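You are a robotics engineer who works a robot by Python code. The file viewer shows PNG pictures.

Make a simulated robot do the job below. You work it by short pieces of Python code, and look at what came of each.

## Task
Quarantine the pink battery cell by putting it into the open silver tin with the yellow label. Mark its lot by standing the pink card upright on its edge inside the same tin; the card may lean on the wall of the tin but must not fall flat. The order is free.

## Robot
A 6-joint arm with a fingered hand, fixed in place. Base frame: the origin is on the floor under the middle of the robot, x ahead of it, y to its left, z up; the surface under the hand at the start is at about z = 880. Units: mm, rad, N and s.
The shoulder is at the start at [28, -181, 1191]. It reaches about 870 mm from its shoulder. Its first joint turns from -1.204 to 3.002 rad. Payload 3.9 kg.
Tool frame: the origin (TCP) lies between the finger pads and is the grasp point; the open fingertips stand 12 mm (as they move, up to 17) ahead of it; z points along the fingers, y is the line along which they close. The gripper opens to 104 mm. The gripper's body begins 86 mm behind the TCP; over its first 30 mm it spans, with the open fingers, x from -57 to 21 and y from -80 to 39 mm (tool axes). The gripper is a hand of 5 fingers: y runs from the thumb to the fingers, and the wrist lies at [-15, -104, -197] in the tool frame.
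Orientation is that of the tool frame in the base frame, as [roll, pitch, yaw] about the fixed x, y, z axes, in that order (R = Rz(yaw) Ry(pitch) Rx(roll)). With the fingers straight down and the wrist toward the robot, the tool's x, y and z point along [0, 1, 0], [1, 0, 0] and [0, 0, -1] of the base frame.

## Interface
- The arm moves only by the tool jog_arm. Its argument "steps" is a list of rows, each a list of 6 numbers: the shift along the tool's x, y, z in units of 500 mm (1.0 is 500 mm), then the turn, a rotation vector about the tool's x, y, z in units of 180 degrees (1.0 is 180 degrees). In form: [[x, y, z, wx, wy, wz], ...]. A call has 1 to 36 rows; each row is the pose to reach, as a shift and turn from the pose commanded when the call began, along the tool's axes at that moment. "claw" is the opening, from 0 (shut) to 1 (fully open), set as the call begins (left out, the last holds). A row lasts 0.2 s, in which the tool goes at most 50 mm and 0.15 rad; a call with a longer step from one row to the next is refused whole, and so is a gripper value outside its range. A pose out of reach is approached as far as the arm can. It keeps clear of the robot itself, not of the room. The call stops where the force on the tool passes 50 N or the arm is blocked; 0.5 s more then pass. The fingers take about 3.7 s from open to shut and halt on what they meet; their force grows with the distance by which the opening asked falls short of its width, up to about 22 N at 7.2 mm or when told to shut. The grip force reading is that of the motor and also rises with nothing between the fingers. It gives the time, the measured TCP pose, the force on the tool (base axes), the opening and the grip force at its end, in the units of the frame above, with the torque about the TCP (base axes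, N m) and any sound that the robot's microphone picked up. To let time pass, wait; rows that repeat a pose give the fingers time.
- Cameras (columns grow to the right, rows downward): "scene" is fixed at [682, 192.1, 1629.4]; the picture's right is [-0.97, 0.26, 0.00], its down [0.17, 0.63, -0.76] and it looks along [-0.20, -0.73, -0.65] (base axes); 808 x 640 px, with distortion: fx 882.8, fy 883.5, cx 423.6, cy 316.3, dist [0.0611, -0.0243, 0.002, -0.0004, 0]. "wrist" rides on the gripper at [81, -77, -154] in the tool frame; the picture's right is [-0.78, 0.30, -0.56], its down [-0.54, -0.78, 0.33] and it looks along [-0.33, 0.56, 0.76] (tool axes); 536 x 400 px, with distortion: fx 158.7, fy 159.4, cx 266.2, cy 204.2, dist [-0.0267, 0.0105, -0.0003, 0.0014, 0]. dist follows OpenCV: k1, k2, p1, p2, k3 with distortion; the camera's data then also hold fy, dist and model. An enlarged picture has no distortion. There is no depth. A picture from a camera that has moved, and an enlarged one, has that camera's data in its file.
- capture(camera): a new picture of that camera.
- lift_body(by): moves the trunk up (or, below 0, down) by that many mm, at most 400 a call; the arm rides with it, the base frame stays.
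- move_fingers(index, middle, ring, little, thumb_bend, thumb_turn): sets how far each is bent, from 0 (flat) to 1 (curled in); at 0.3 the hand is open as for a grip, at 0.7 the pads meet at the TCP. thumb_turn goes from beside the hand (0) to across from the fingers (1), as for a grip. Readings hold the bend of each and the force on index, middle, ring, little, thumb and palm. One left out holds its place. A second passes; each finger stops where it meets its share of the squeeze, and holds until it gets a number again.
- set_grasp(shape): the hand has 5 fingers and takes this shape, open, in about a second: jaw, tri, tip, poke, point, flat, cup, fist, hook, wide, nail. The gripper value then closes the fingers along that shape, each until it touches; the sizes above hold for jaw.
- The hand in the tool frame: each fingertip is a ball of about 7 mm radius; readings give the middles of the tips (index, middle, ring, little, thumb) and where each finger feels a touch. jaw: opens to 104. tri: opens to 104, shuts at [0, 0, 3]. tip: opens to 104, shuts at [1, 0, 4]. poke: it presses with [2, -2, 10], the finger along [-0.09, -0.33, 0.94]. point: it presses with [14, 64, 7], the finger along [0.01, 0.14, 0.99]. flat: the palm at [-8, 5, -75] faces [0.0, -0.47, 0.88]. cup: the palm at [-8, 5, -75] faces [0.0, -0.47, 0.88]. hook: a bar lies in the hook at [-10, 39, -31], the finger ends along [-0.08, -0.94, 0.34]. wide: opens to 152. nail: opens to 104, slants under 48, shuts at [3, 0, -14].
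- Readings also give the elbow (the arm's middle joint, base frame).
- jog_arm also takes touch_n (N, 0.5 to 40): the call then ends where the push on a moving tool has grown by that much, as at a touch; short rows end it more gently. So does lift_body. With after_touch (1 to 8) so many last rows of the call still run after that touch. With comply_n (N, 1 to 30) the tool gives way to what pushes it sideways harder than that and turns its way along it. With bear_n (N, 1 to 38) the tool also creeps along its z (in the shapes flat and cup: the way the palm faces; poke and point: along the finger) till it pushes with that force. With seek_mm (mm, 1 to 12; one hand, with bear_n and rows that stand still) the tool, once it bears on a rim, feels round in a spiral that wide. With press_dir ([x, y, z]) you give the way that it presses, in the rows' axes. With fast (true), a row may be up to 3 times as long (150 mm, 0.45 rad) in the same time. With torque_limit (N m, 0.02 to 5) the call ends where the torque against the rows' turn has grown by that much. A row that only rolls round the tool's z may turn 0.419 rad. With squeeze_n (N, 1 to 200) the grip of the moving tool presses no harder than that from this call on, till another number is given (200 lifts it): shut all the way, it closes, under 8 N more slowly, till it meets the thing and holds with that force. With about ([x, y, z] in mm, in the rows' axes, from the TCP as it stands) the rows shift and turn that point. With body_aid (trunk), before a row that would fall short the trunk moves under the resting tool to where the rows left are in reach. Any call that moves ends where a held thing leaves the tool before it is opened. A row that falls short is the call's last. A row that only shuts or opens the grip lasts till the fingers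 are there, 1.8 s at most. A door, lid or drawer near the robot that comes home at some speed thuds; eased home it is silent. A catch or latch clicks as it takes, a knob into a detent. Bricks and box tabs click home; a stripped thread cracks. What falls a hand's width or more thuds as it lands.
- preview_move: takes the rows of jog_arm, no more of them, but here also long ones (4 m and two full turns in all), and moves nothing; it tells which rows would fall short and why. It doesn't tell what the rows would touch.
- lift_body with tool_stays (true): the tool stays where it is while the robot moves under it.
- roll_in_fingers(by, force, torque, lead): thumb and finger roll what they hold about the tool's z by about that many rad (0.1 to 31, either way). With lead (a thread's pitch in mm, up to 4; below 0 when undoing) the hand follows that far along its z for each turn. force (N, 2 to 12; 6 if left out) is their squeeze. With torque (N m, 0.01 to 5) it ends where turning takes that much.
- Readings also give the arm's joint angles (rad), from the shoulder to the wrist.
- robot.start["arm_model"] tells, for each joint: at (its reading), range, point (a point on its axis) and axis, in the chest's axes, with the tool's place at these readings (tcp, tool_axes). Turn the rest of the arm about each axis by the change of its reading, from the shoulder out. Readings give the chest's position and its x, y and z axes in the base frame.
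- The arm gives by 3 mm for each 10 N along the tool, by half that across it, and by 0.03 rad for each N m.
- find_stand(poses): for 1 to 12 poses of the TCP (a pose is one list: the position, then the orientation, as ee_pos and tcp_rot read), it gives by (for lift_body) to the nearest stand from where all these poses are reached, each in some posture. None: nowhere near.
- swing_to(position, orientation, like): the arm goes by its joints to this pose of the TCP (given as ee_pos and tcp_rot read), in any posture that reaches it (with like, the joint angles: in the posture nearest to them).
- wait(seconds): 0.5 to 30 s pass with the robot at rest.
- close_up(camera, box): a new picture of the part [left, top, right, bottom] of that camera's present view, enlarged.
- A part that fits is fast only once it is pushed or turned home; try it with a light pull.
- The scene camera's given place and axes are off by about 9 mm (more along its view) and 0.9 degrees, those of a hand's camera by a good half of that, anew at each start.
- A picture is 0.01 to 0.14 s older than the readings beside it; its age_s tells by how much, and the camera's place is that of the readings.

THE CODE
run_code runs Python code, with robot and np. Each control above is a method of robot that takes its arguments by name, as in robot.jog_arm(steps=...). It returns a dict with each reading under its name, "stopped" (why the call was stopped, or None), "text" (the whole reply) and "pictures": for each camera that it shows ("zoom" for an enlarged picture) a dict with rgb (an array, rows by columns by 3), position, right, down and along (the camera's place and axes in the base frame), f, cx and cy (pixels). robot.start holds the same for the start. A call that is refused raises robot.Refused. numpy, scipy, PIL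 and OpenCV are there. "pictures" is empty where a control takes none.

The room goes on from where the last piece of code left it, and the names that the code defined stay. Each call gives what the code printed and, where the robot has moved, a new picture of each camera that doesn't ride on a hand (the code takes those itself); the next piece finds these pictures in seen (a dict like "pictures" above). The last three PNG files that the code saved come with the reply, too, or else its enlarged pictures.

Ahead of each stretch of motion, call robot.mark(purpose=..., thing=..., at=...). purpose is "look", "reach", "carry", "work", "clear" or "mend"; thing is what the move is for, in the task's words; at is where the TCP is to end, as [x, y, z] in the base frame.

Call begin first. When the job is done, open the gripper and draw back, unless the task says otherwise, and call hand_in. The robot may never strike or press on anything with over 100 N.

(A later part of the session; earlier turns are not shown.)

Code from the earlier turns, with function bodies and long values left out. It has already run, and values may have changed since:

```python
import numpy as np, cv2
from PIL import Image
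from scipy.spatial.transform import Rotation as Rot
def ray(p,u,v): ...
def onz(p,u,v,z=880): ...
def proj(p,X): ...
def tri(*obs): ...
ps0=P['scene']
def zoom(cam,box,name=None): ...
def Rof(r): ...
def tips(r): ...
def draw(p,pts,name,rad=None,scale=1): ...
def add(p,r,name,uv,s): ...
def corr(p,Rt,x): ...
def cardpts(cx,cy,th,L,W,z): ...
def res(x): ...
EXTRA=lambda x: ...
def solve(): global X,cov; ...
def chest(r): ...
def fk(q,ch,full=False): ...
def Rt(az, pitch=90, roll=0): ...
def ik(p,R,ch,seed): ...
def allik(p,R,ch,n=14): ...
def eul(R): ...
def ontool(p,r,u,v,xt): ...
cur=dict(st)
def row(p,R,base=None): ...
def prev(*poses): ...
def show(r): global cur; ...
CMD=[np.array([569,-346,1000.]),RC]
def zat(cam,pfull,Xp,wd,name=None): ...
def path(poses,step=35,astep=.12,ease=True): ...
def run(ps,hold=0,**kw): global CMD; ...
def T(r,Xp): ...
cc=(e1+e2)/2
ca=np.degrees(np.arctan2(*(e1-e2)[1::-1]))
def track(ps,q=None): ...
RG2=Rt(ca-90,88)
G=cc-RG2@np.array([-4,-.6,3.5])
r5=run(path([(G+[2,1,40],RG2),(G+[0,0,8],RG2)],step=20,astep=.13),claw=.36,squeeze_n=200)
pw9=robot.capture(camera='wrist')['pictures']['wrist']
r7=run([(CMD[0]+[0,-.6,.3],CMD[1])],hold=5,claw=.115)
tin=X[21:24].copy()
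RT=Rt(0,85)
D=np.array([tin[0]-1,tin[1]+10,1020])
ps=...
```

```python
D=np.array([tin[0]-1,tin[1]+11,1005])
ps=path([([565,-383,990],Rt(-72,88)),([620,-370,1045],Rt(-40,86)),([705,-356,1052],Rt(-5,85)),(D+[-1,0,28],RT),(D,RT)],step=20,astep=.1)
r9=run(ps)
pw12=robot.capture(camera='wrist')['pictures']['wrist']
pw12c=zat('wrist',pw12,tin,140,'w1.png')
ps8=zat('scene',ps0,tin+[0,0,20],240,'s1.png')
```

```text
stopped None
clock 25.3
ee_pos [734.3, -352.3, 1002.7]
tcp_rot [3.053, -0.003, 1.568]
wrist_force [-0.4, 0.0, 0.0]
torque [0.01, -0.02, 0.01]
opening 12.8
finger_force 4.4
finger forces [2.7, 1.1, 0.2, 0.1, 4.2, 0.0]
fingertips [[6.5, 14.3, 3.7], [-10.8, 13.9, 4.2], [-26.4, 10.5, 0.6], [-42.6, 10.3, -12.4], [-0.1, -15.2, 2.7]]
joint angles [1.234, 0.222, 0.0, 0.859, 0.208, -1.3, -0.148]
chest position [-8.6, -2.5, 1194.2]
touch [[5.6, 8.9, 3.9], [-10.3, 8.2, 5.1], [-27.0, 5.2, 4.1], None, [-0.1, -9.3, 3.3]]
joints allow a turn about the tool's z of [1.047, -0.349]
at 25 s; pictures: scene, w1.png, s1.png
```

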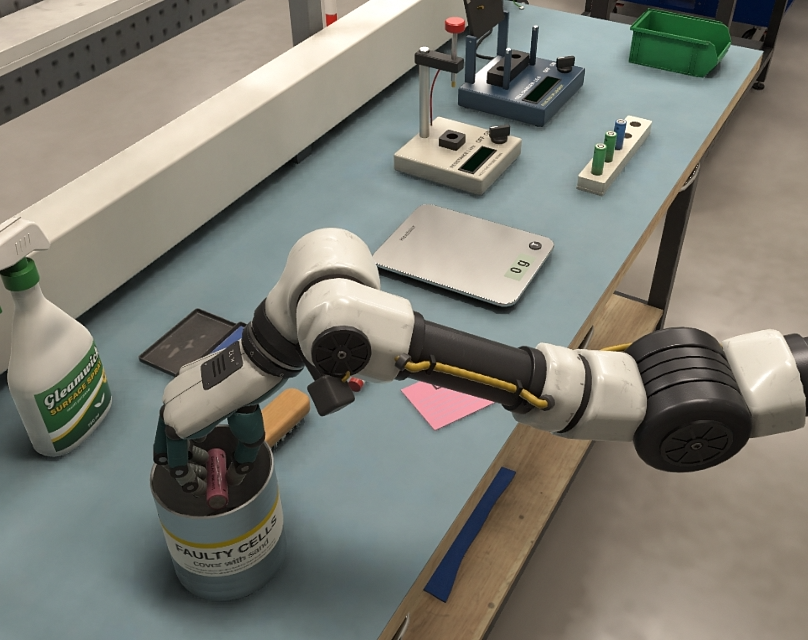

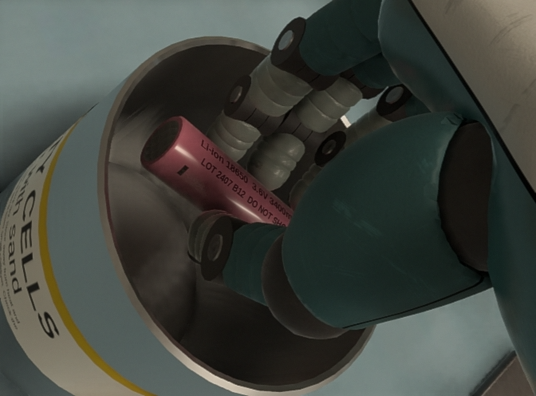

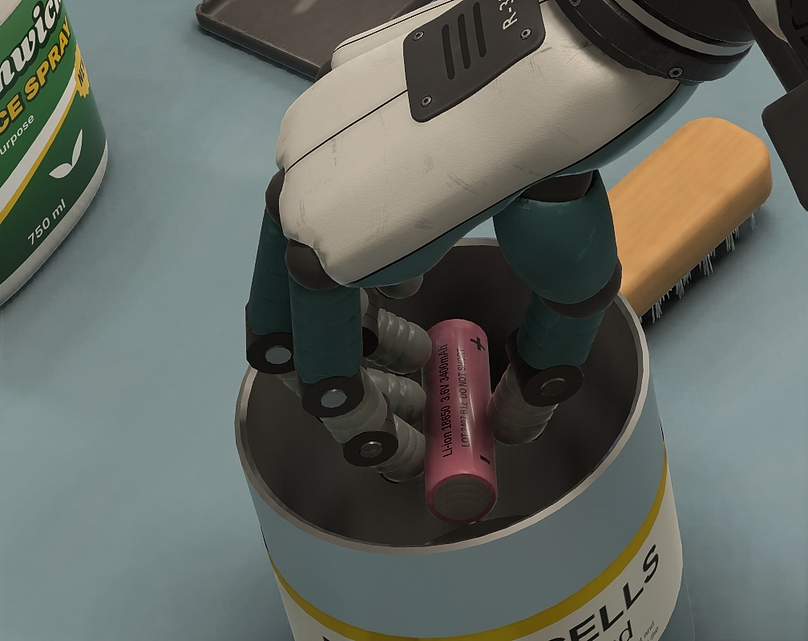

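```python
D2=np.array([tin[0]+.3,tin[1]+11,975])
robot.mark(purpose='carry',thing='pink battery cell',at=D2.tolist())
r10=run(path([(D2,RT)],step=4,ease=False),touch_n=2)
pw13c=zat('wrist',pw12,tin+[0,0,10],170,'w1.png')
ps9=zat('scene',ps0,tin+[0,0,20],240,'s1.png')
```

```text
stopped None
clock 27.4
ee_pos [735.5, -353.2, 973.0]
tcp_rot [3.053, -0.003, 1.568]
wrist_force [-0.4, -0.4, -0.3]
torque [0.0, 0.05, 0.03]
opening 12.9
finger_force 2.8
finger forces [1.8, 0.5, 0.1, 0.0, 2.4, 0.0]
fingertips [[6.5, 14.3, 3.7], [-10.8, 13.9, 4.2], [-27.5, 9.9, 0.8], [-42.6, 10.3, -12.4], [0.3, -16.0, 2.6]]
joint angles [1.192, 0.222, 0.0, 0.84, 0.213, -1.241, -0.154]
chest position [-8.6, -2.5, 1194.2]
touch [[6.1, 7.8, 3.6], [-10.0, 8.3, 4.7], None, None, [0.3, -9.8, 3.9]]
joints allow a turn about the tool's z of [1.047, -0.349]
at 27 s; pictures: scene, w1.png, s1.png
```

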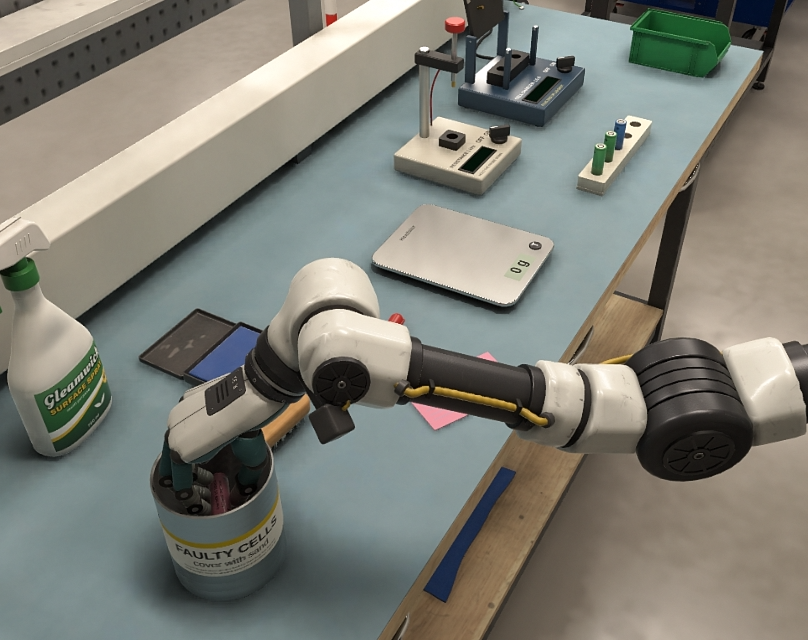

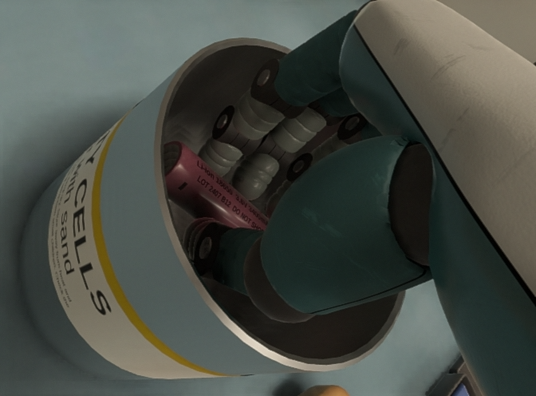

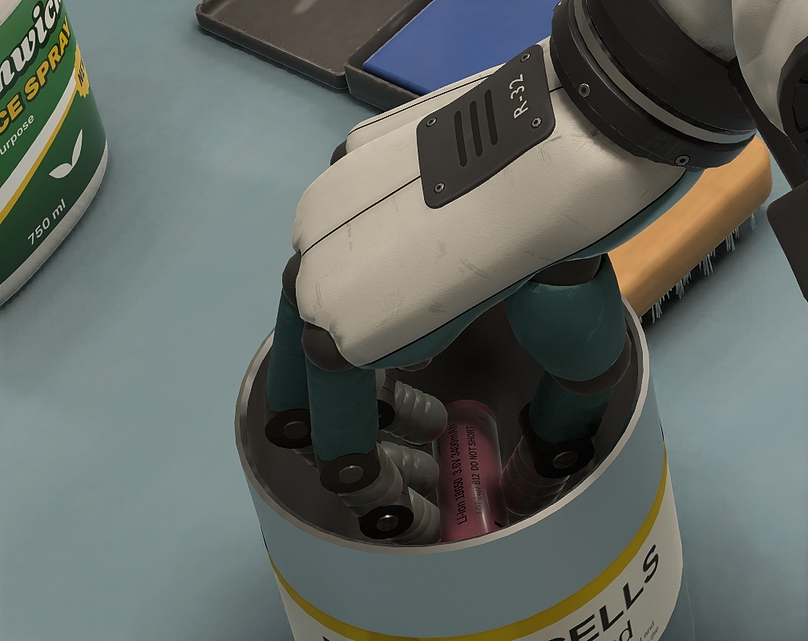

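```python
cs=corr(ps9,None,X);cw=corr(pw13c,Rof(r10),X)
def rel(Xp): return np.r_[Xp-tin,np.linalg.norm((Xp-tin)[:2])]
p_,e=tri((cs,590,358),(cw,288,277));print('tMCP',rel(p_),e,T(r10,p_),'r',42*np.linalg.norm(p_-cs['position'])/cs['f'])
W=lambda t:np.array(r10['ee_pos'])+Rof(r10)@t
for nm,uv,xt in [('mPIP axle',(293,431),-1),('mPIP back',(266,405),-11),('iPIP',(348,475),17),('thumb back',(631,348),0),('thumb back2',(624,305),0),('thumb back3',(611,262),-3),('mMCP back',(282,272),-10)]:
    t=ontool(ps9,r10,*uv,xt);print(nm,t,rel(W(t)))
```

```text
tMCP [-38.87  12.85  16.44  40.94] [np.float64(1.4299833444728283), np.float64(1.4299833444726924)] [  4.22 -32.89 -53.52] r 11.440579764009204
mPIP axle [ -1.    44.09 -33.72] [39.55  7.44  3.52 40.24]
mPIP back [-11.    50.46 -34.11] [45.83 -2.58  4.44 45.9 ]
iPIP [ 17.    31.17 -34.15] [26.68 25.48  2.86 36.89]
thumb back [  0.   -44.54 -48.34] [-50.03   8.67  10.24  50.77]
thumb back2 [  0.   -43.1  -65.38] [-50.1    8.62  27.34  50.84]
thumb back3 [ -3.   -40.46 -79.1 ] [-48.7    5.57  41.24  49.01]
mMCP back [-10.    41.77 -84.23] [32.73 -1.69 53.6  32.78]
at 27 s; pictures: none, as the robot has not moved
```

```python
p_=CMD[0].copy()
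robot.mark(purpose='carry',thing='pink battery cell',at=(p_+[2,2,-44]).tolist())
r11=run(path([(p_+[2,2,-7],RT),(p_+[2,2,-44],RT)],step=4.5,ease=False),touch_n=2)
pw14c=zat('wrist',pw12,tin+[0,0,30],240,'w1.png')
ps10=zat('scene',ps0,tin+[0,0,20],240,'s1.png')
```

```text
stopped None
clock 30.0
ee_pos [739.6, -349.0, 928.0]
tcp_rot [3.055, -0.003, 1.568]
wrist_force [1.1, -0.1, -0.5]
torque [0.01, 0.06, -0.04]
opening 12.1
finger_force 1.8
finger forces [2.4, 0.9, 0.0, 0.3, 4.0, 0.1]
fingertips [[6.5, 14.3, 3.7], [-10.8, 13.9, 4.2], [-27.5, 9.9, 0.8], [-42.1, 10.1, -11.3], [0.3, -16.0, 2.6]]
joint angles [1.152, 0.211, 0.0, 0.777, 0.216, -1.14, -0.164]
chest position [-8.3, -3.6, 1193.8]
touch [[6.5, 9.5, 4.1], [-10.5, 8.2, 5.2], None, None, [0.0, -8.9, 4.5]]
joints allow a turn about the tool's z of [1.047, -0.349]
at 30 s; pictures: scene, w1.png, s1.png
```

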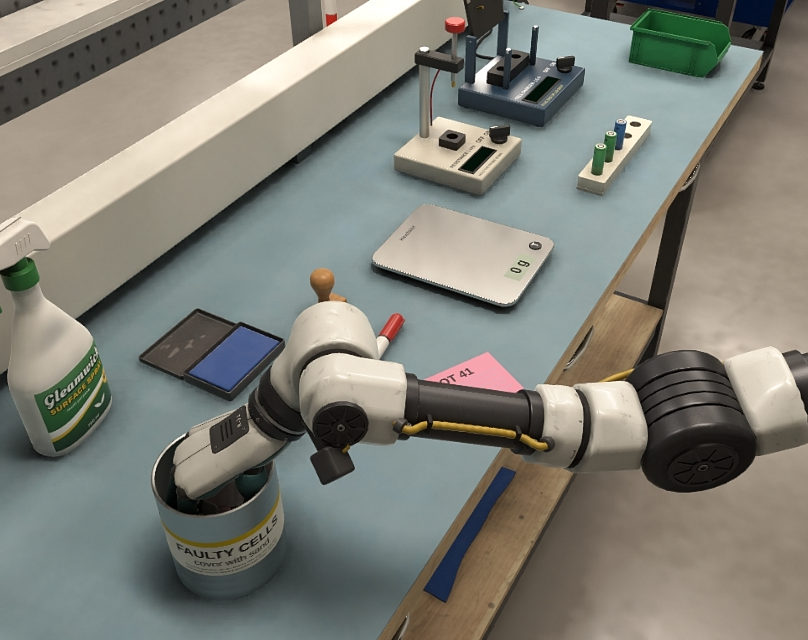

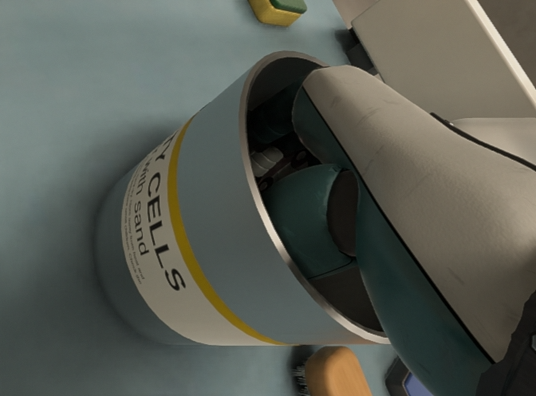

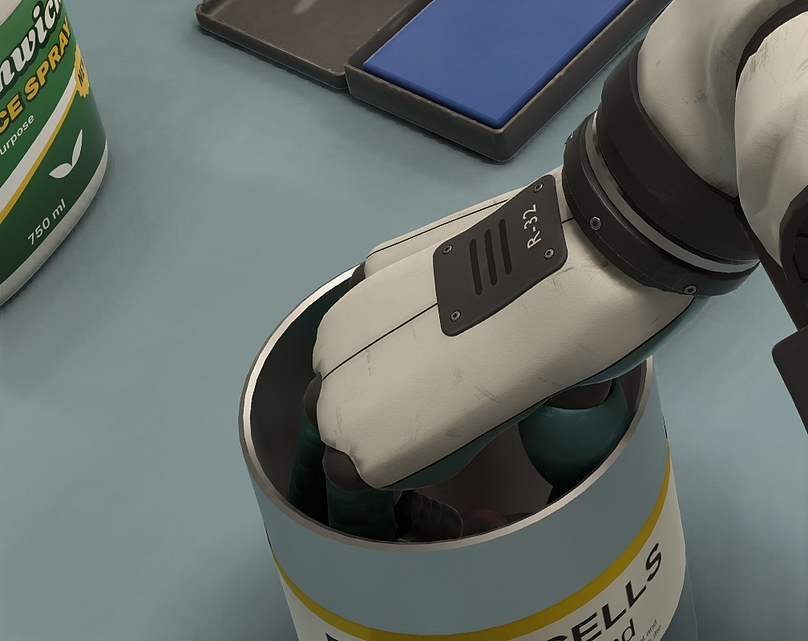

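```python
robot.mark(purpose='clear',thing='pink battery cell',at=(CMD[0]+[0,0,125]).tolist())
r12=run([(CMD[0].copy(),RT)],hold=2,claw=.175)
print(r12['text'])
pw15c=zat('wrist',pw12,tin+[0,0,30],240,'w1.png')
ps11=zoom('scene',[120,400,440,640],'s1.png')
```

```text
stopped None
clock 31.5
ee_pos [738.9, -349.2, 930.2]
tcp_rot [3.056, -0.005, 1.568]
wrist_force [-0.9, -0.6, 0.3]
torque [0.06, 0.18, 0.0]
opening 18.5
finger_force 0.1
finger forces [0.0, 8.4, 0.0, 4.4, 12.2, 0.0]
fingertips [[6.4, 17.1, 3.9], [-11.3, 13.6, 2.9], [-27.8, 12.4, -0.4], [-42.3, 14.5, -12.2], [0.2, -18.0, 2.4]]
joint angles [1.154, 0.211, 0.0, 0.773, 0.216, -1.141, -0.162]
chest position [-8.7, -3.5, 1193.8]
mean force [-0.14, 0.43, -0.51]
touch [None, [-12.5, 50.5, -30.5], None, [-55.0, 28.8, -45.2], [16.4, -38.0, -78.0]]
joints allow a turn about the tool's z of [1.047, -0.349]
clock: 31.5
ee_pos: [738.9, -349.2, 930.2]
tcp_rot: [3.056, -0.005, 1.568]
wrist_force: [-0.9, -0.6, 0.3]
mean force: [-0.14, 0.43, -0.51]
torque: [0.06, 0.18, 0.0]
opening: 18.5
finger_force: 0.1
shape: jaw
bend: [0.62, 0.65, 0.66, 0.67, 0.62, 1.0]
finger forces: [0.0, 8.4, 0.0, 4.4, 12.2, 0.0]
fingertips: [[6.4, 17.1, 3.9], [-11.3, 13.6, 2.9], [-27.8, 12.4, -0.4], [-42.3, 14.5, -12.2], [0.2, -18.0, 2.4]]
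touch: [-, [-12.5, 50.5, -30.5], -, [-55.0, 28.8, -45.2], [16.4, -38.0, -78.0]]
joint angles: [1.154, 0.211, 0.0, 0.773, 0.216, -1.141, -0.162]
elbow: [327.9, -251.7, 1066.2]
joints allow a turn about the tool's z of: [1.047, -0.349]
trunk travel left (down, up): [-298.0, 159.0]
chest position: [-8.7, -3.5, 1193.8]
chest axes: [[0.9975, 0.0002, -0.0703], [0.0, 1.0, 0.0027], [0.0703, -0.0027, 0.9975]]
at 32 s; pictures: scene, w1.png, s1.png
```

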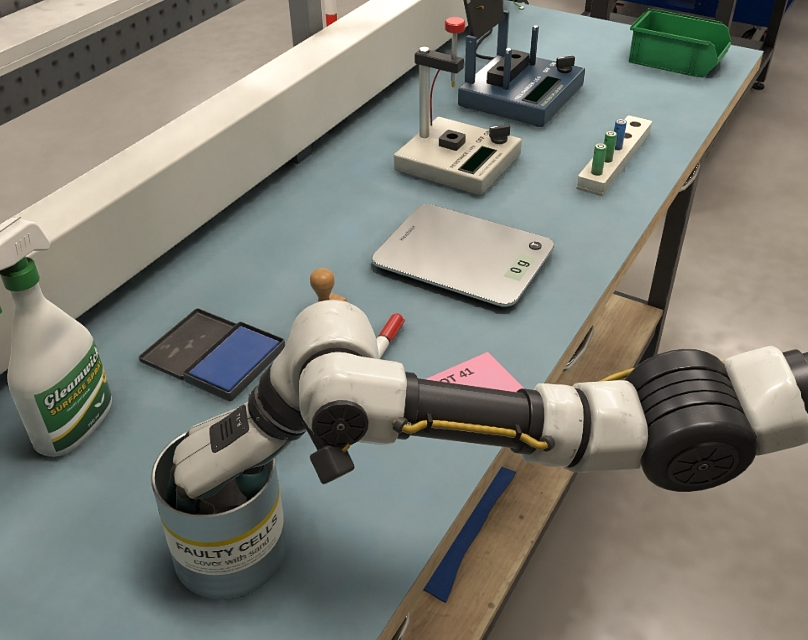

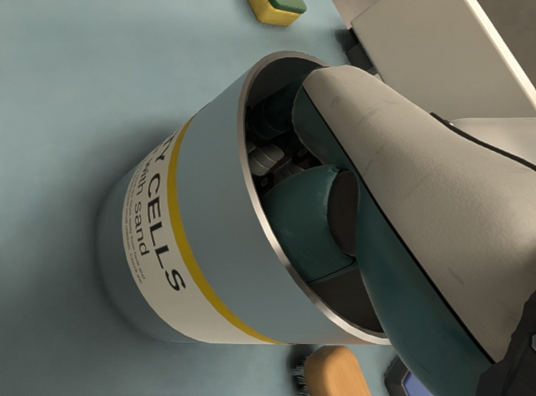

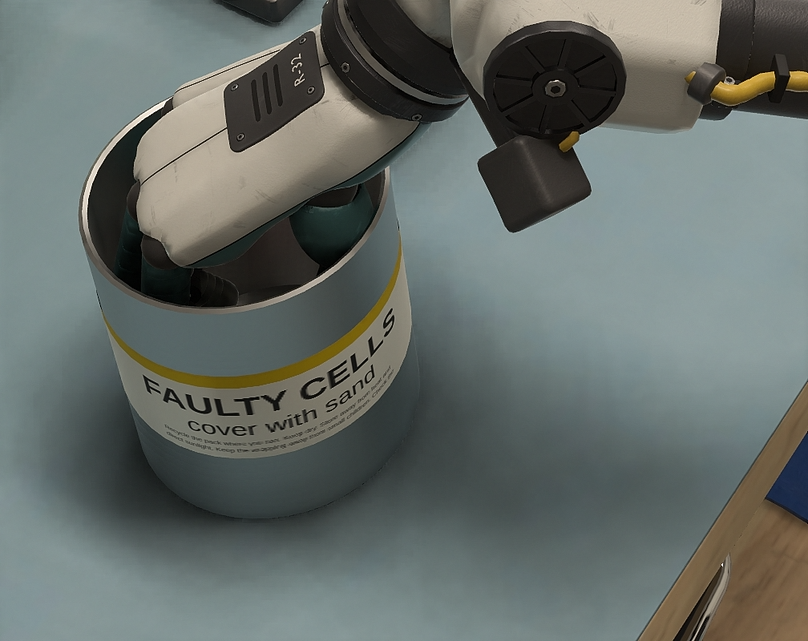

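```python
p_=CMD[0].copy()
r13=run([(p_,RT)]*4+[(p_+[0,0,z],RT) for z in (2,5,9,14)],claw=.03)
print(r13['text'])
ps12=zoom('scene',[120,400,440,640],'s1.png')
```

```text
stopped None
clock 35.3
ee_pos [739.0, -350.0, 942.5]
tcp_rot [3.054, -0.003, 1.568]
wrist_force [-0.5, 0.1, -0.9]
torque [-0.01, -0.02, 0.01]
opening 2.7
finger_force 0.0
finger forces [0.1, 0.0, 0.0, 0.1, 0.0, 0.0]
fingertips [[6.3, 8.9, 3.7], [-10.6, 7.5, 3.9], [-26.6, 10.0, 0.3], [-43.0, 11.1, -11.4], [-0.1, -9.3, 3.3]]
joint angles [1.164, 0.213, 0.0, 0.794, 0.213, -1.169, -0.159]
chest position [-8.6, -3.5, 1193.8]
joints allow a turn about the tool's z of [1.047, -0.349]
clock: 35.3
ee_pos: [739.0, -350.0, 942.5]
tcp_rot: [3.054, -0.003, 1.568]
wrist_force: [-0.5, 0.1, -0.9]
torque: [-0.01, -0.02, 0.01]
opening: 2.7
finger_force: 0.0
shape: jaw
bend: [0.69, 0.69, 0.69, 0.68, 0.69, 1.0]
finger forces: [0.1, 0.0, 0.0, 0.1, 0.0, 0.0]
fingertips: [[6.3, 8.9, 3.7], [-10.6, 7.5, 3.9], [-26.6, 10.0, 0.3], [-43.0, 11.1, -11.4], [-0.1, -9.3, 3.3]]
joint angles: [1.164, 0.213, 0.0, 0.794, 0.213, -1.169, -0.159]
elbow: [331.4, -251.5, 1068.4]
joints allow a turn about the tool's z of: [1.047, -0.349]
trunk travel left (down, up): [-298.0, 159.0]
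chest position: [-8.6, -3.5, 1193.8]
chest axes: [[0.9975, 0.0002, -0.0705], [0.0, 1.0, 0.0027], [0.0705, -0.0027, 0.9975]]
at 35 s; pictures: scene, s1.png
```

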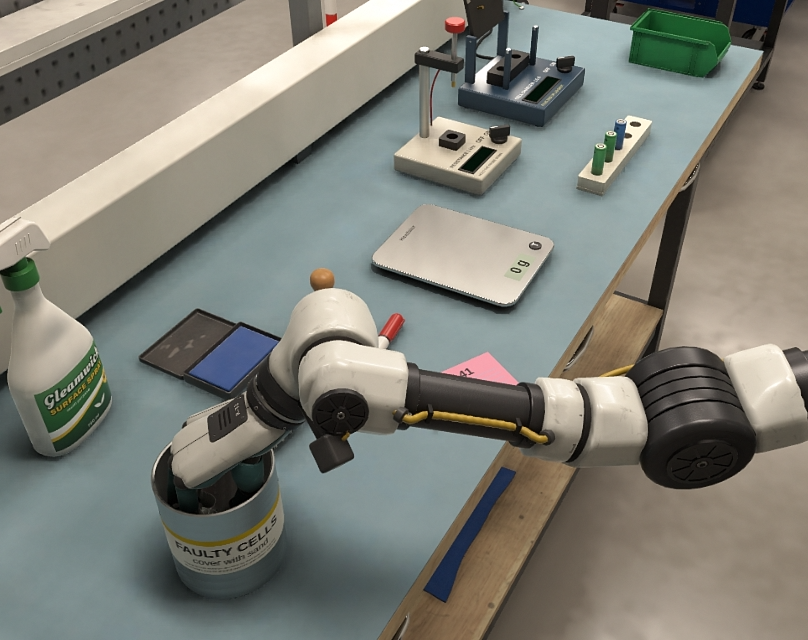

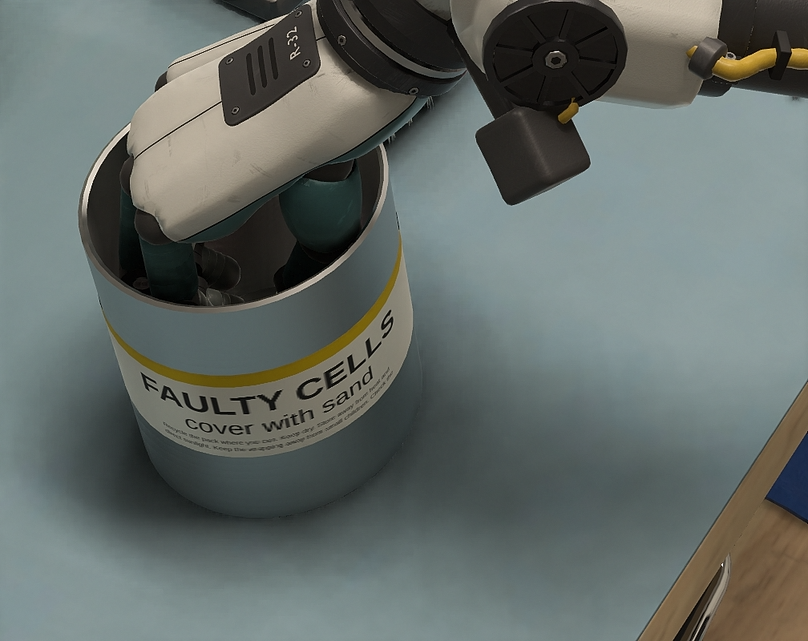

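```python
p_=CMD[0].copy()
robot.mark(purpose='clear',thing='silver tin',at=[736,-352,1070])
r14=run(path([([p_[0],p_[1]-1,1020],RT),([736,-352,1070],RT)],step=14))
pw16=robot.capture(camera='wrist')['pictures']['wrist']
pw16c=zat('wrist',pw16,tin,100,'w1.png')
Image.fromarray((255*(cv2.resize(pw16c['rgb'],None,fx=1.6,fy=1.6)/255)**.6).astype('uint8')).save('w2.png')
ps13=zoom('scene',[130,410,310,552],'s1.png')
```

```text
stopped None
clock 37.8
ee_pos [735.2, -352.9, 1068.9]
tcp_rot [3.054, -0.003, 1.568]
wrist_force [-0.3, 0.6, 0.6]
torque [0.0, 0.02, 0.01]
opening 2.7
finger_force 0.0
finger forces [0.0, 0.0, 0.0, 0.0, 0.0, 0.0]
fingertips [[6.3, 8.9, 3.7], [-10.6, 7.5, 3.9], [-26.6, 10.0, 0.3], [-43.0, 11.1, -11.4], [-0.1, -9.3, 3.3]]
joint angles [1.37, 0.218, 0.0, 0.806, 0.185, -1.386, -0.152]
chest position [-8.5, -3.6, 1193.8]
joints allow a turn about the tool's z of [1.047, -0.349]
at 38 s; pictures: scene, w1.png, w2.png, s1.png
```

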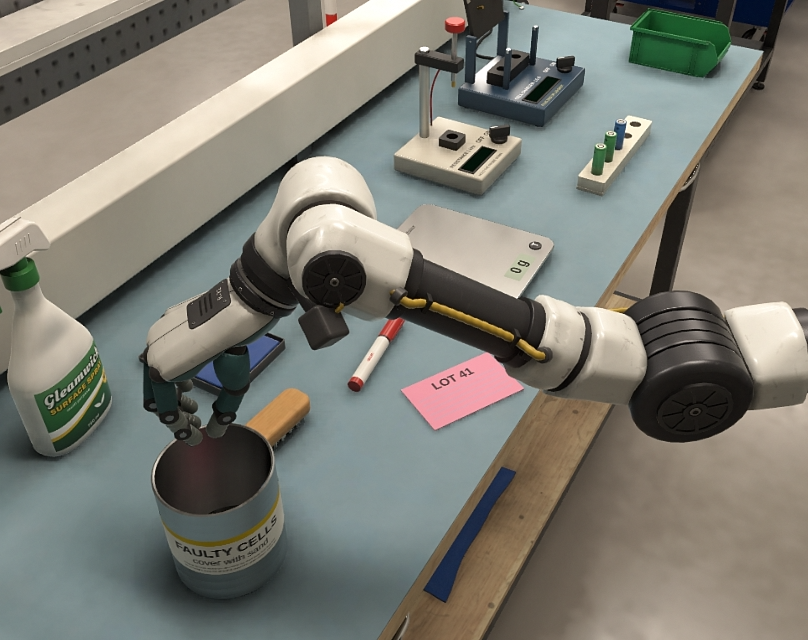

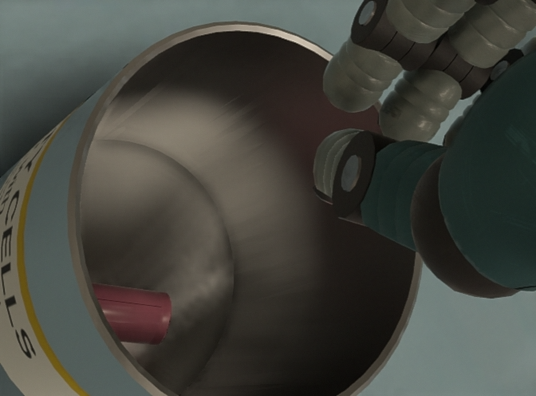

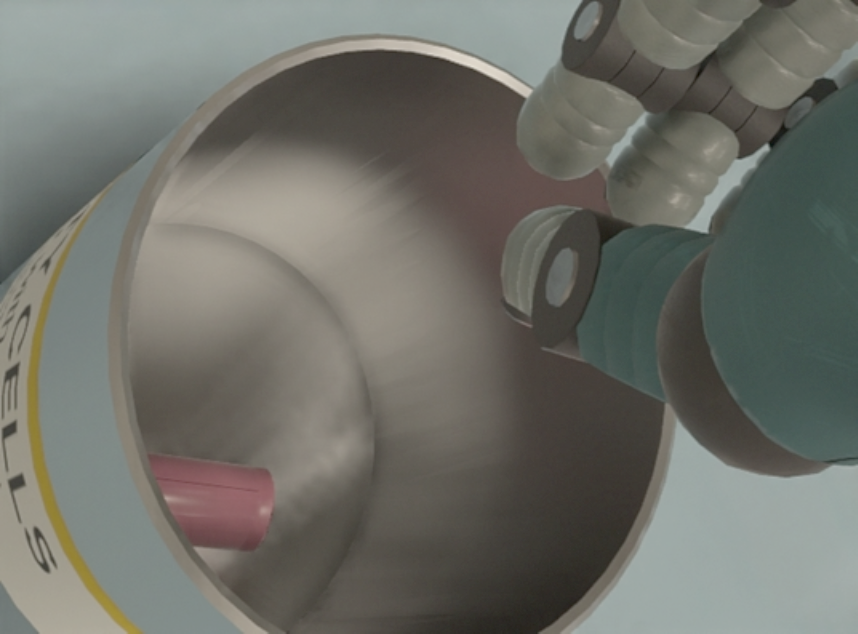

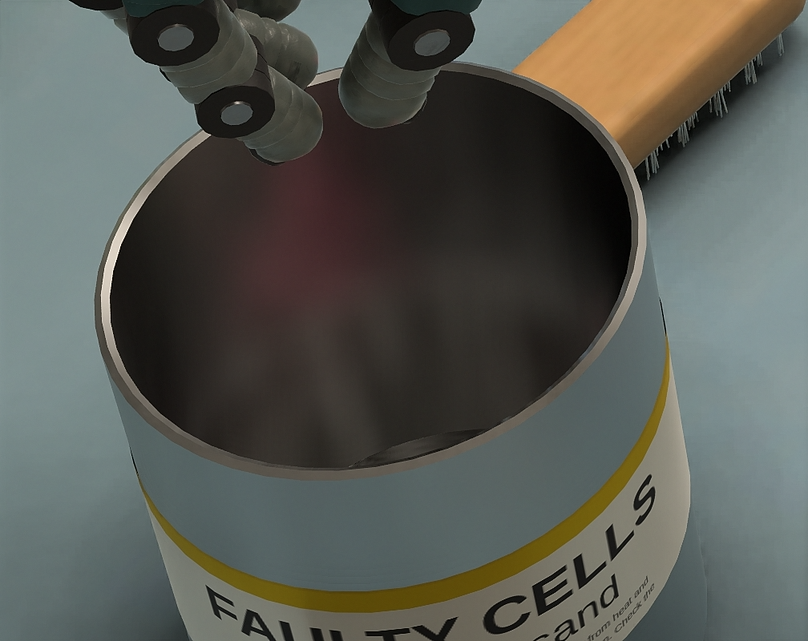

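```python
def circ(pts):
    pts=np.array(pts)[:,:2];A=np.c_[2*pts,np.ones(len(pts))];s=np.linalg.lstsq(A,(pts**2).sum(1),rcond=None)[0]
    return s[:2],np.sqrt(s[2]+s[0]**2+s[1]**2)
cs=corr(ps13,None,X);cw=corr(pw16c,Rof(r14),X)
c1=circ([onz(cs,*q,1007) for q in [(95,305),(450,61),(647,225),(335,480)]]);print(c1)
print('inner',circ([onz(cs,*q,1007) for q in [(110,305),(450,71),(632,225),(335,468)]]))
print(circ([onz(cw,*q,1007) for q in [(68,215),(235,21),(423,255),(135,385)]]))
tin=np.r_[c1[0],1007]
for z in (883,886,890): print('floor',z,circ([onz(cw,*q,z) for q in [(100,139),(185,168),(234,275),(215,350)]]))
q=[onz(cw,*q,894.5)-tin for q in [(95,284),(165,292),(120,341),(158,343)]];print(np.array(q))
card=X[13:16].copy();print(card,np.degrees(card[2]))
print('marker',[onz(corr(ps0,None,X),*q,891) for q in [(354,385),(397,319)]],'scale corner',onz(corr(ps0,None,X),508,307,895),'brush',onz(corr(ps0,None,X),305,400,910))
```

```text
(array([ 735.87, -363.39]), np.float64(54.56084712452683))
inner (array([ 735.91, -363.43]), np.float64(51.68209082182243))
(array([ 738.34, -363.69]), np.float64(55.06320623111576))
floor 883 (array([ 738.27, -363.71]), np.float64(52.65444032791887))
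floor 886 (array([ 737.47, -362.91]), np.float64(52.175599982054884))
floor 890 (array([ 736.4 , -361.84]), np.float64(51.53714618756665))
[[  -5.8     6.23 -112.5 ]
 [   1.93  -19.81 -112.5 ]
 [ -19.73  -10.91 -112.5 ]
 [ -15.27  -24.69 -112.5 ]]
[ 447.72 -514.09    0.29] 16.35951118329844
marker [array([ 572.36, -548.6 ,  891.  ]), array([ 493.51, -652.05,  891.  ])] scale corner [ 348.73 -632.34  895.  ] brush [ 634.06 -520.88  910.  ]
at 38 s; pictures: none, as the robot has not moved
```

```python
n=np.array([np.cos(X[25]),np.sin(X[25]),0]);dE=X[26];ZT=882.3
def U(th): return np.array([np.cos(np.radians(th)),np.sin(np.radians(th)),0])
Mt=np.array([3,-.5,3.3])
def slidepose(c,th,h,pt=89.2):
    R=Rt(th+15,pt)@Rot.from_rotvec([0,np.radians(-10),0]).as_matrix()
    return np.r_[c[:2],ZT+8.3+h]+U(th)*14-R@Mt,R
c0=card[:2];th0=np.degrees(card[2])
th1=-25;cx=462;c1=np.array([cx,(dE+25.5*(U(th1)@n)-cx*n[0])/n[1]]);print(c1)
pA,RA=slidepose(c0,th0,7)
ps=path([([640,-395,1055],Rt(10,87)),(pA+[25,15,50],RA),(pA,RA)],step=30)
sl=[slidepose(c0+(c1-c0)*t,th0+(th1-th0)*t,0) for t in np.linspace(0,1,8)]
tr=track(ps+sl);print(tr)
print(prev(*(ps+sl)))
qs=tr[-1,:7]
pl=sl[-1][0]+[-25,25,40];qs,e=ik(pl,sl[-1][1],chest(cur),qs)
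for pt in (0,10):
    pp=np.r_[c1,ZT+1]-U(th1)*(63.5+30)
    qp,e=ik(pp,Rt(th1,pt),chest(cur),[-.4,.4,0,1.85,.9,1,-.6]);print(pt,qp,e,robot.find_stand(poses=[list(pp)+eul(Rt(th1,pt)),list(pp+U(th1)*45)+eul(Rt(th1,pt))])['text'])
    for s_ in np.linspace(0,1,11):
        p,RR,pts=fk(qs+(qp-qs)*s_,chest(cur),True);t1=p+RR@[0,-42,3];t2=p+RR@[6,41,4];print('  ',p,'thumb',round(t1@n-dE),round(t1[2]-ZT),'index',round(t2@n-dE),round(t2[2]-ZT))
```

```text
[ 462.   -420.25]
[[ 1.33  0.25  0.    0.9   0.23 -1.44 -0.18  0.  ]
 [ 1.24  0.31  0.    1.07  0.32 -1.55 -0.2   0.  ]
 [ 1.16  0.37  0.    1.2   0.42 -1.62 -0.22  0.  ]
 [ 1.1   0.44  0.    1.31  0.52 -1.68 -0.23  0.  ]
 [ 1.02  0.51  0.    1.41  0.62 -1.7  -0.24  0.  ]
 [ 0.93  0.6   0.    1.5   0.73 -1.7  -0.25  0.  ]
 [ 0.84  0.7   0.    1.58  0.85 -1.66 -0.27  0.  ]
 [ 0.72  0.82  0.    1.64  0.98 -1.59 -0.29  0.  ]
 [ 0.6   0.94  0.    1.68  1.11 -1.48 -0.32  0.  ]
 [ 0.46  1.07  0.    1.71  1.23 -1.35 -0.36  0.  ]
 [ 0.3   1.21  0.    1.73  1.35 -1.19 -0.42  0.  ]
 [ 0.12  1.35  0.    1.75  1.48 -0.99 -0.46  0.  ]
 [-0.09  1.5   0.    1.74  1.61 -0.76 -0.5   0.  ]
 [-0.22  1.61  0.    1.74  1.73 -0.61 -0.54  0.1 ]
 [-0.13  1.48  0.    1.73  1.6  -0.72 -0.52  0.  ]
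 [-0.23  1.55  0.    1.81  1.45 -0.61 -0.24  1.16]
 [-0.23  1.5   0.    1.87  1.22 -0.65  0.03  1.02]
 [-0.13  1.34  0.    1.92  1.01 -0.83  0.17  0.  ]
 [-0.03  1.18  0.    1.96  0.85 -1.02  0.26  0.  ]
 [ 0.05  1.04  0.    1.99  0.7  -1.19  0.32  0.  ]
 [ 0.13  0.89  0.    2.01  0.56 -1.34  0.35  0.  ]
 [ 0.19  0.75  0.    2.02  0.41 -1.48  0.37  0.  ]]
every row is in reach
fingertips at the last pose, as now bent (base frame): [[484.0, -426.0, 887.0], [480.0, -442.0, 890.0], [479.0, -457.0, 897.0], [477.0, -471.0, 912.0], [465.0, -429.0, 889.0]]
0 [-0.43  0.29  0.    1.87  0.75  0.99 -0.62] 2.691415351254632e-13 by: 0.0
   [ 449.72 -403.59  934.38] thumb -31 49 index 34 48
   [ 476.92 -371.11  909.71] thumb -29 19 index 25 28
   [ 497.57 -340.29  892.83] thumb -32 -4 index 13 17
   [ 511.74 -314.54  883.49] thumb -35 -19 index 0 15
   [ 519.34 -296.7   880.52] thumb -39 -29 index -10 19
   [ 519.92 -288.79  882.04] thumb -41 -33 index -18 27
   [ 512.58 -291.63  885.73] thumb -41 -33 index -23 36
   [ 496.03 -304.74  889.27] thumb -41 -33 index -27 43
   [ 468.78 -326.22  890.71] thumb -42 -33 index -33 47
   [ 429.48 -352.93  888.82] thumb -47 -36 index -43 47
   [ 377.26 -380.74  883.3 ] thumb -61 -41 index -62 42
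10 [-0.53  0.39  0.    2.08  1.09  0.85 -0.88] 3.7736445019268155e-13 by: 0.0
   [ 449.72 -403.59  934.38] thumb -31 49 index 34 48
   [ 470.05 -364.02  907.81] thumb -38 18 index 14 25
   [ 483.98 -325.43  890.  ] thumb -49 -5 index -10 13
   [ 492.46 -292.03  881.16] thumb -62 -20 index -33 11
   [ 496.26 -267.73  880.16] thumb -72 -28 index -51 17
   [ 495.61 -255.6   884.66] thumb -79 -29 index -62 28
   [ 489.94 -257.45  891.48] thumb -80 -27 index -66 40
   [ 477.69 -273.45  897.19] thumb -76 -24 index -63 50
   [ 456.57 -301.91  898.78] thumb -70 -24 index -57 54
   [ 423.89 -339.35  894.28] thumb -65 -30 index -53 51
   [ 377.26 -380.74  883.3 ] thumb -68 -41 index -56 41
at 38 s; pictures: scene
```

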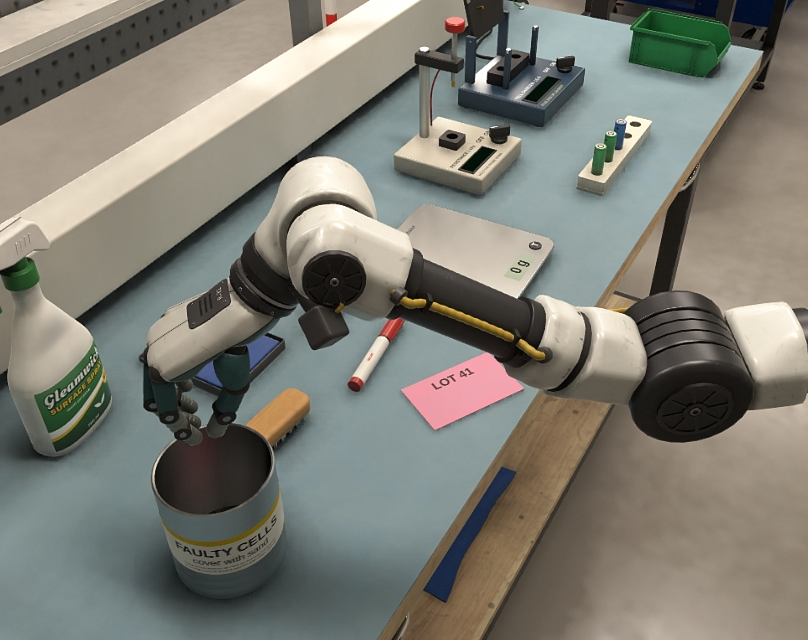

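```python
def slidepose(c,th,h,pt=89.2,dg=6,rl=14,um=14):
    R=Rt(th+dg,pt)@Rot.from_rotvec([0,np.radians(-rl),0]).as_matrix()
    return np.r_[c[:2],ZT+8.3+h]+U(th)*um-R@Mt,R
for dg,rl in [(15,15),(6,14),(0,10),(0,14),(10,18)]:
    sl=[slidepose(c0+(c1-c0)*t,th0+(th1-th0)*t,0,dg=dg,rl=rl) for t in np.linspace(0,1,6)]
    print(dg,rl);print(track(sl,np.array([.2,1.1,0,1.7,1.2,-1.1,-.3])))
```

```text
15 15
[[-0.24  1.56  0.    1.78  1.51 -0.59 -0.43  6.07]
 [-0.24  1.49  0.    1.88  1.15 -0.64 -0.02  5.2 ]
 [-0.17  1.35  0.    1.96  0.89 -0.82  0.21  0.  ]
 [ 0.02  1.07  0.    2.    0.68 -1.14  0.24  0.  ]
 [ 0.13  0.85  0.    2.02  0.48 -1.37  0.26  0.  ]
 [ 0.23  0.65  0.    2.01  0.26 -1.54  0.27  0.  ]]
6 14
[[-0.23  1.51  0.    1.82  1.25 -0.63 -0.1   7.36]
 [-0.24  1.46  0.    1.91  0.96 -0.71  0.25  2.99]
 [-0.05  1.18  0.    1.97  0.75 -1.03  0.29  0.  ]
 [ 0.09  0.95  0.    1.99  0.55 -1.29  0.32  0.  ]
 [ 0.19  0.74  0.    2.    0.35 -1.48  0.33  0.  ]
 [ 0.28  0.56  0.    1.98  0.13 -1.62  0.34  0.  ]]
0 10
[[-0.23  1.51  0.    1.82  1.25 -0.65  0.02  5.17]
 [-0.23  1.46  0.    1.9   0.97 -0.73  0.36  1.35]
 [-0.03  1.17  0.    1.95  0.76 -1.07  0.39  0.  ]
 [ 0.1   0.95  0.    1.98  0.56 -1.31  0.43  0.  ]
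 [ 0.2   0.75  0.    1.99  0.36 -1.5   0.45  0.  ]
 [ 0.28  0.57  0.    1.97  0.15 -1.64  0.46  0.  ]]
0 14
[[-0.24  1.48  0.    1.85  1.08 -0.67  0.11  7.12]
 [-0.25  1.43  0.    1.93  0.84 -0.76  0.41  0.34]
 [ 0.01  1.08  0.    1.97  0.65 -1.16  0.34  0.  ]
 [ 0.14  0.86  0.    1.99  0.45 -1.39  0.36  0.  ]
 [ 0.24  0.67  0.    1.98  0.24 -1.56  0.37  0.  ]
 [ 0.32  0.5   0.    1.95  0.03 -1.67  0.37  0.  ]]
10 18
[[-0.24  1.5   0.    1.84  1.2  -0.62 -0.16 10.49]
 [-0.25  1.45  0.    1.92  0.9  -0.7   0.2   4.77]
 [-0.07  1.18  0.    1.98  0.71 -1.01  0.23  0.  ]
 [ 0.08  0.93  0.    2.01  0.51 -1.28  0.23  0.  ]
 [ 0.19  0.71  0.    2.01  0.3  -1.48  0.23  0.  ]
 [ 0.28  0.53  0.    1.98  0.08 -1.61  0.23  0.  ]]
at 38 s; pictures: none, as the robot has not moved
```

```python
cx=478;c1=np.array([cx,(dE+25.5*(U(th1)@n)-cx*n[0])/n[1]]);print(c1)
for dg,rl in [(15,0),(15,5),(24,0),(24,5),(24,8),(30,6)]:
    sl=[slidepose(c0+(c1-c0)*t,th0+(th1-th0)*t,0,dg=dg,rl=rl) for t in np.linspace(0,1,6)]
    p,R=sl[0];tp=p+np.array([[6.2,40.5,3.7],[-11.5,41,4.4],[-.1,-41.5,2.9]])@R.T-np.r_[c0,ZT]
    print(dg,rl,'u',tp@U(th0),'v',tp@U(th0+90),'z',tp[:,2]);print(track(sl,np.array([.2,1.1,0,1.7,1.2,-1.1,-.3])))
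```

```text
[ 478.   -404.26]
15 0 u [ 52.78  57.85 -24.8 ] v [ 13.7   -3.26 -13.61] z [8.47 7.78 8.13]
[[ 0.2   1.22  0.    1.55  1.58 -1.14 -0.62  0.  ]
 [ 0.1   1.25  0.    1.69  1.47 -1.01 -0.34  0.  ]
 [ 0.06  1.23  0.    1.8   1.27 -0.98 -0.05  0.  ]
 [ 0.08  1.13  0.    1.88  1.04 -1.06  0.19  0.  ]
 [ 0.14  0.98  0.    1.94  0.81 -1.22  0.36  0.  ]
 [ 0.21  0.8   0.    1.98  0.59 -1.39  0.46  0.  ]]
15 5 u [ 52.79  57.84 -24.82] v [ 13.66  -3.31 -13.56] z [8.2  9.05 8.4 ]
[[ 0.07  1.31  0.    1.65  1.58 -0.97 -0.58  0.  ]
 [-0.    1.32  0.    1.77  1.39 -0.89 -0.27  0.  ]
 [ 0.01  1.24  0.    1.86  1.14 -0.95  0.01  0.  ]
 [ 0.08  1.08  0.    1.92  0.9  -1.11  0.2   0.  ]
 [ 0.17  0.9   0.    1.97  0.68 -1.3   0.32  0.  ]
 [ 0.25  0.71  0.    1.98  0.46 -1.48  0.37  0.  ]]
24 0 u [ 50.16  57.82 -22.2 ] v [ 19.6    3.64 -19.51] z [8.47 7.78 8.13]
[[ 0.34  1.13  0.    1.46  1.58 -1.32 -0.82  0.  ]
 [ 0.22  1.18  0.    1.6   1.53 -1.17 -0.57  0.  ]
 [ 0.15  1.19  0.    1.73  1.39 -1.07 -0.3   0.  ]
 [ 0.12  1.14  0.    1.83  1.19 -1.07 -0.04  0.  ]
 [ 0.14  1.03  0.    1.91  0.97 -1.16  0.18  0.  ]
 [ 0.19  0.88  0.    1.96  0.75 -1.3   0.33  0.  ]]
24 5 u [ 50.18  57.82 -22.22] v [ 19.56   3.59 -19.47] z [8.2  9.05 8.4 ]
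[[ 0.21  1.22  0.    1.56  1.61 -1.16 -0.8   0.  ]
 [ 0.11  1.25  0.    1.69  1.5  -1.02 -0.53  0.  ]
 [ 0.07  1.23  0.    1.8   1.3  -0.98 -0.24  0.  ]
 [ 0.09  1.13  0.    1.89  1.06 -1.06  0.    0.  ]
 [ 0.15  0.98  0.    1.94  0.84 -1.21  0.17  0.  ]
 [ 0.22  0.8   0.    1.98  0.61 -1.38  0.27  0.  ]]
24 8 u [ 50.2   57.8  -22.24] v [ 19.52   3.62 -19.43] z [8.03 9.81 8.56]
[[ 0.12  1.28  0.    1.61  1.63 -1.04 -0.79  0.  ]
 [ 0.04  1.31  0.    1.74  1.47 -0.93 -0.5   0.  ]
 [ 0.02  1.25  0.    1.84  1.23 -0.94 -0.2   0.  ]
 [ 0.07  1.11  0.    1.91  0.99 -1.07  0.02  0.  ]
 [ 0.15  0.94  0.    1.96  0.76 -1.25  0.16  0.  ]
 [ 0.23  0.75  0.    1.99  0.53 -1.43  0.23  0.  ]]
30 6 u [ 47.94  57.2  -19.99] v [ 23.22   8.16 -23.14] z [8.14 9.3  8.45]
[[ 0.27  1.18  0.    1.52  1.62 -1.25 -0.93  0.  ]
 [ 0.16  1.22  0.    1.65  1.54 -1.1  -0.68  0.  ]
 [ 0.1   1.21  0.    1.77  1.37 -1.02 -0.4   0.  ]
 [ 0.1   1.14  0.    1.86  1.15 -1.05 -0.14  0.  ]
 [ 0.14  1.01  0.    1.93  0.92 -1.18  0.06  0.  ]
 [ 0.21  0.84  0.    1.97  0.69 -1.34  0.18  0.  ]]
at 38 s; pictures: none, as the robot has not moved
```

```python
KW=dict(dg=24,rl=5,um=14,pt=89.6)
pA,RA=slidepose(c0,th0,7,**KW)
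robot.mark(purpose='reach',thing='pink card',at=(pA-[0,0,7]).tolist())
r15=run(path([([640,-395,1058],Rt(14,87)),(pA+[25,15,50],RA),(pA,RA)],step=28),claw=66/104)
if not r15['stopped']:
    r16=run(path([(pA-[0,0,10],RA)],step=1.25,ease=False),touch_n=3)
    print(tips(r16))
pw17=robot.capture(camera='wrist')['pictures']['wrist']
pw17c=zat('wrist',pw17,np.r_[c0,883],200,'w1.png')
ps14=zat('scene',ps0,np.r_[c0,900],220,'s1.png')
```

```text
stopped None
clock 41.1
ee_pos [461.7, -513.3, 899.3]
tcp_rot [3.131, 0.088, 2.271]
wrist_force [-0.6, 0.2, 0.4]
torque [-0.01, -0.01, -0.01]
opening 68.2
finger_force 0.0
finger forces [0.1, 0.0, 0.1, 0.0, 0.0, 0.1]
fingertips [[6.4, 40.8, 3.8], [-11.2, 40.2, 4.3], [-28.1, 40.6, 0.1], [-42.0, 43.0, -12.5], [-0.2, -40.6, 3.3]]
joint angles [0.206, 1.234, 0.0, 1.585, 1.604, -1.161, -0.768]
chest position [-11.2, -4.2, 1192.8]
joints allow a turn about the tool's z of [0.175, -0.698]
stopped stopped in row 7: the force on the tool changed by as much as was asked; the commanded pose now lies on the row's line, as far along as the tool got
clock 43.0
ee_pos [460.2, -512.3, 895.4]
tcp_rot [3.133, 0.088, 2.271]
wrist_force [0.0, 0.4, 2.5]
torque [-0.05, 0.03, 0.02]
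opening 56.4
finger_force 5.9
finger forces [0.0, 0.1, 0.1, 0.1, 1.3, 0.1]
fingertips [[6.4, 35.4, 3.4], [-11.3, 38.0, 3.7], [-28.1, 40.6, 0.1], [-42.0, 43.0, -12.5], [0.1, -31.8, 2.9]]
joint angles [0.206, 1.225, 0.0, 1.583, 1.593, -1.162, -0.768]
chest position [-11.4, -3.9, 1192.8]
touch [None, None, None, None, [3.6, -36.4, 11.9]]
joints allow a turn about the tool's z of [0.175, -0.698]
stopped in row 7 the force on the tool changed by as much as was asked; the commanded pose now lies on the row's line, as far along as the tool got
[[ 483.36 -484.8   891.75]
 [ 496.73 -496.63  893.03]
 [ 509.27 -507.53  898.12]
 [ 519.23 -515.79  911.91]
 [ 436.02 -532.91  892.23]]
at 43 s; pictures: scene, w1.png, s1.png
```

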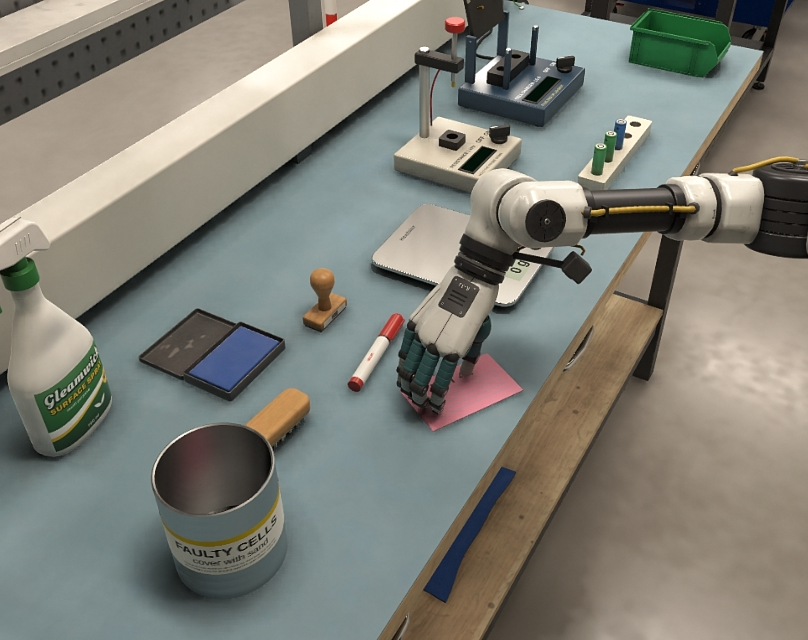

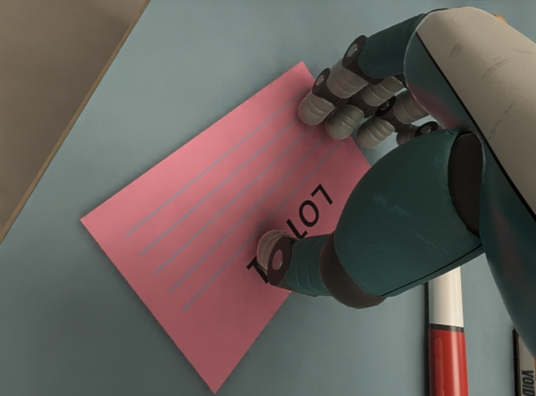

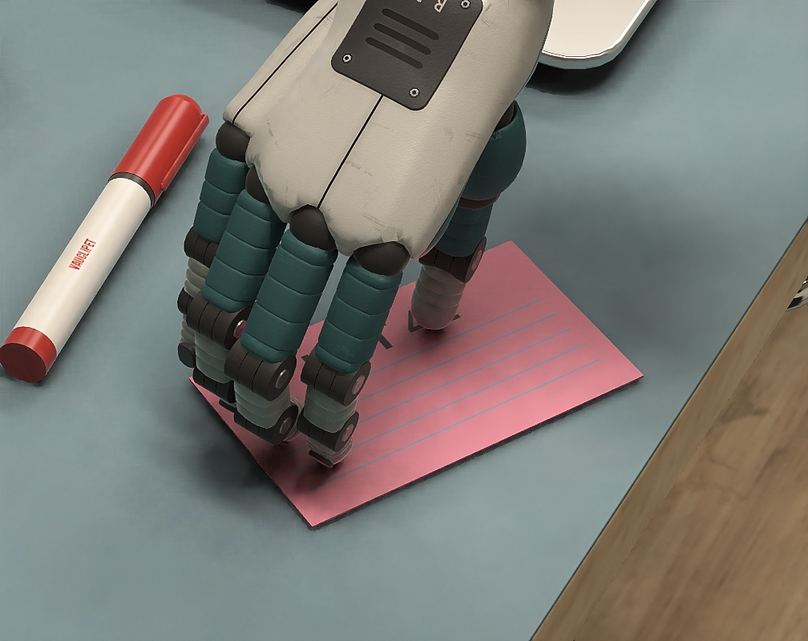

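```python
cs=corr(ps14,None,X);cw=corr(pw17c,Rof(r16),X)
print(cardpts(*X[13:18],884.3))
print(np.array([onz(cs,*q,884.3) for q in [(190,379),(511,241),(642,376),(311,526)]]))
print(np.array([onz(cw,*q,884.3) for q in [(216,393),(80,219),(303,61)]]))
ps15=zat('scene',ps0,[470,-505,895],110,'s1.png')
pw18=zat('wrist',pw17,tips(r16)[[0,4]].mean(0),110);Image.fromarray(cv2.resize(pw18['rgb'],None,fx=1.7,fy=1.7)).save('w1.png')
print(r16['text'])
```

```text
[[ 519.22 -532.68  884.3 ]
 [ 397.62 -568.38  884.3 ]
 [ 376.22 -495.49  884.3 ]
 [ 497.82 -459.8   884.3 ]]
[[ 520.85 -531.24  884.3 ]
 [ 399.41 -566.11  884.3 ]
 [ 379.12 -493.52  884.3 ]
 [ 500.63 -459.34  884.3 ]]
[[ 401.51 -565.14  884.3 ]
 [ 380.37 -491.57  884.3 ]
 [ 502.79 -457.48  884.3 ]]
clock: 43.0
ee_pos: [460.2, -512.3, 895.4]
tcp_rot: [3.133, 0.088, 2.271]
wrist_force: [0.0, 0.4, 2.5]
torque: [-0.05, 0.03, 0.02]
opening: 56.4
finger_force: 5.9
shape: jaw
bend: [0.48, 0.47, 0.45, 0.44, 0.48, 1.0]
finger forces: [0.0, 0.1, 0.1, 0.1, 1.3, 0.1]
fingertips: [[6.4, 35.4, 3.4], [-11.3, 38.0, 3.7], [-28.1, 40.6, 0.1], [-42.0, 43.0, -12.5], [0.1, -31.8, 2.9]]
touch: [-, -, -, -, [3.6, -36.4, 11.9]]
joint angles: [0.206, 1.225, 0.0, 1.583, 1.593, -1.162, -0.768]
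elbow: [72.1, -494.9, 1086.3]
joints allow a turn about the tool's z of: [0.175, -0.698]
trunk travel left (down, up): [-298.0, 159.0]
chest position: [-11.4, -3.9, 1192.8]
chest axes: [[0.9976, 0.0003, -0.0685], [0.0, 1.0, 0.0042], [0.0685, -0.0042, 0.9976]]
stopped in row 7: the force on the tool changed by as much as was asked; the commanded pose now lies on the row's line, as far along as the tool got
at 44 s; pictures: s1.png, w1.png
```

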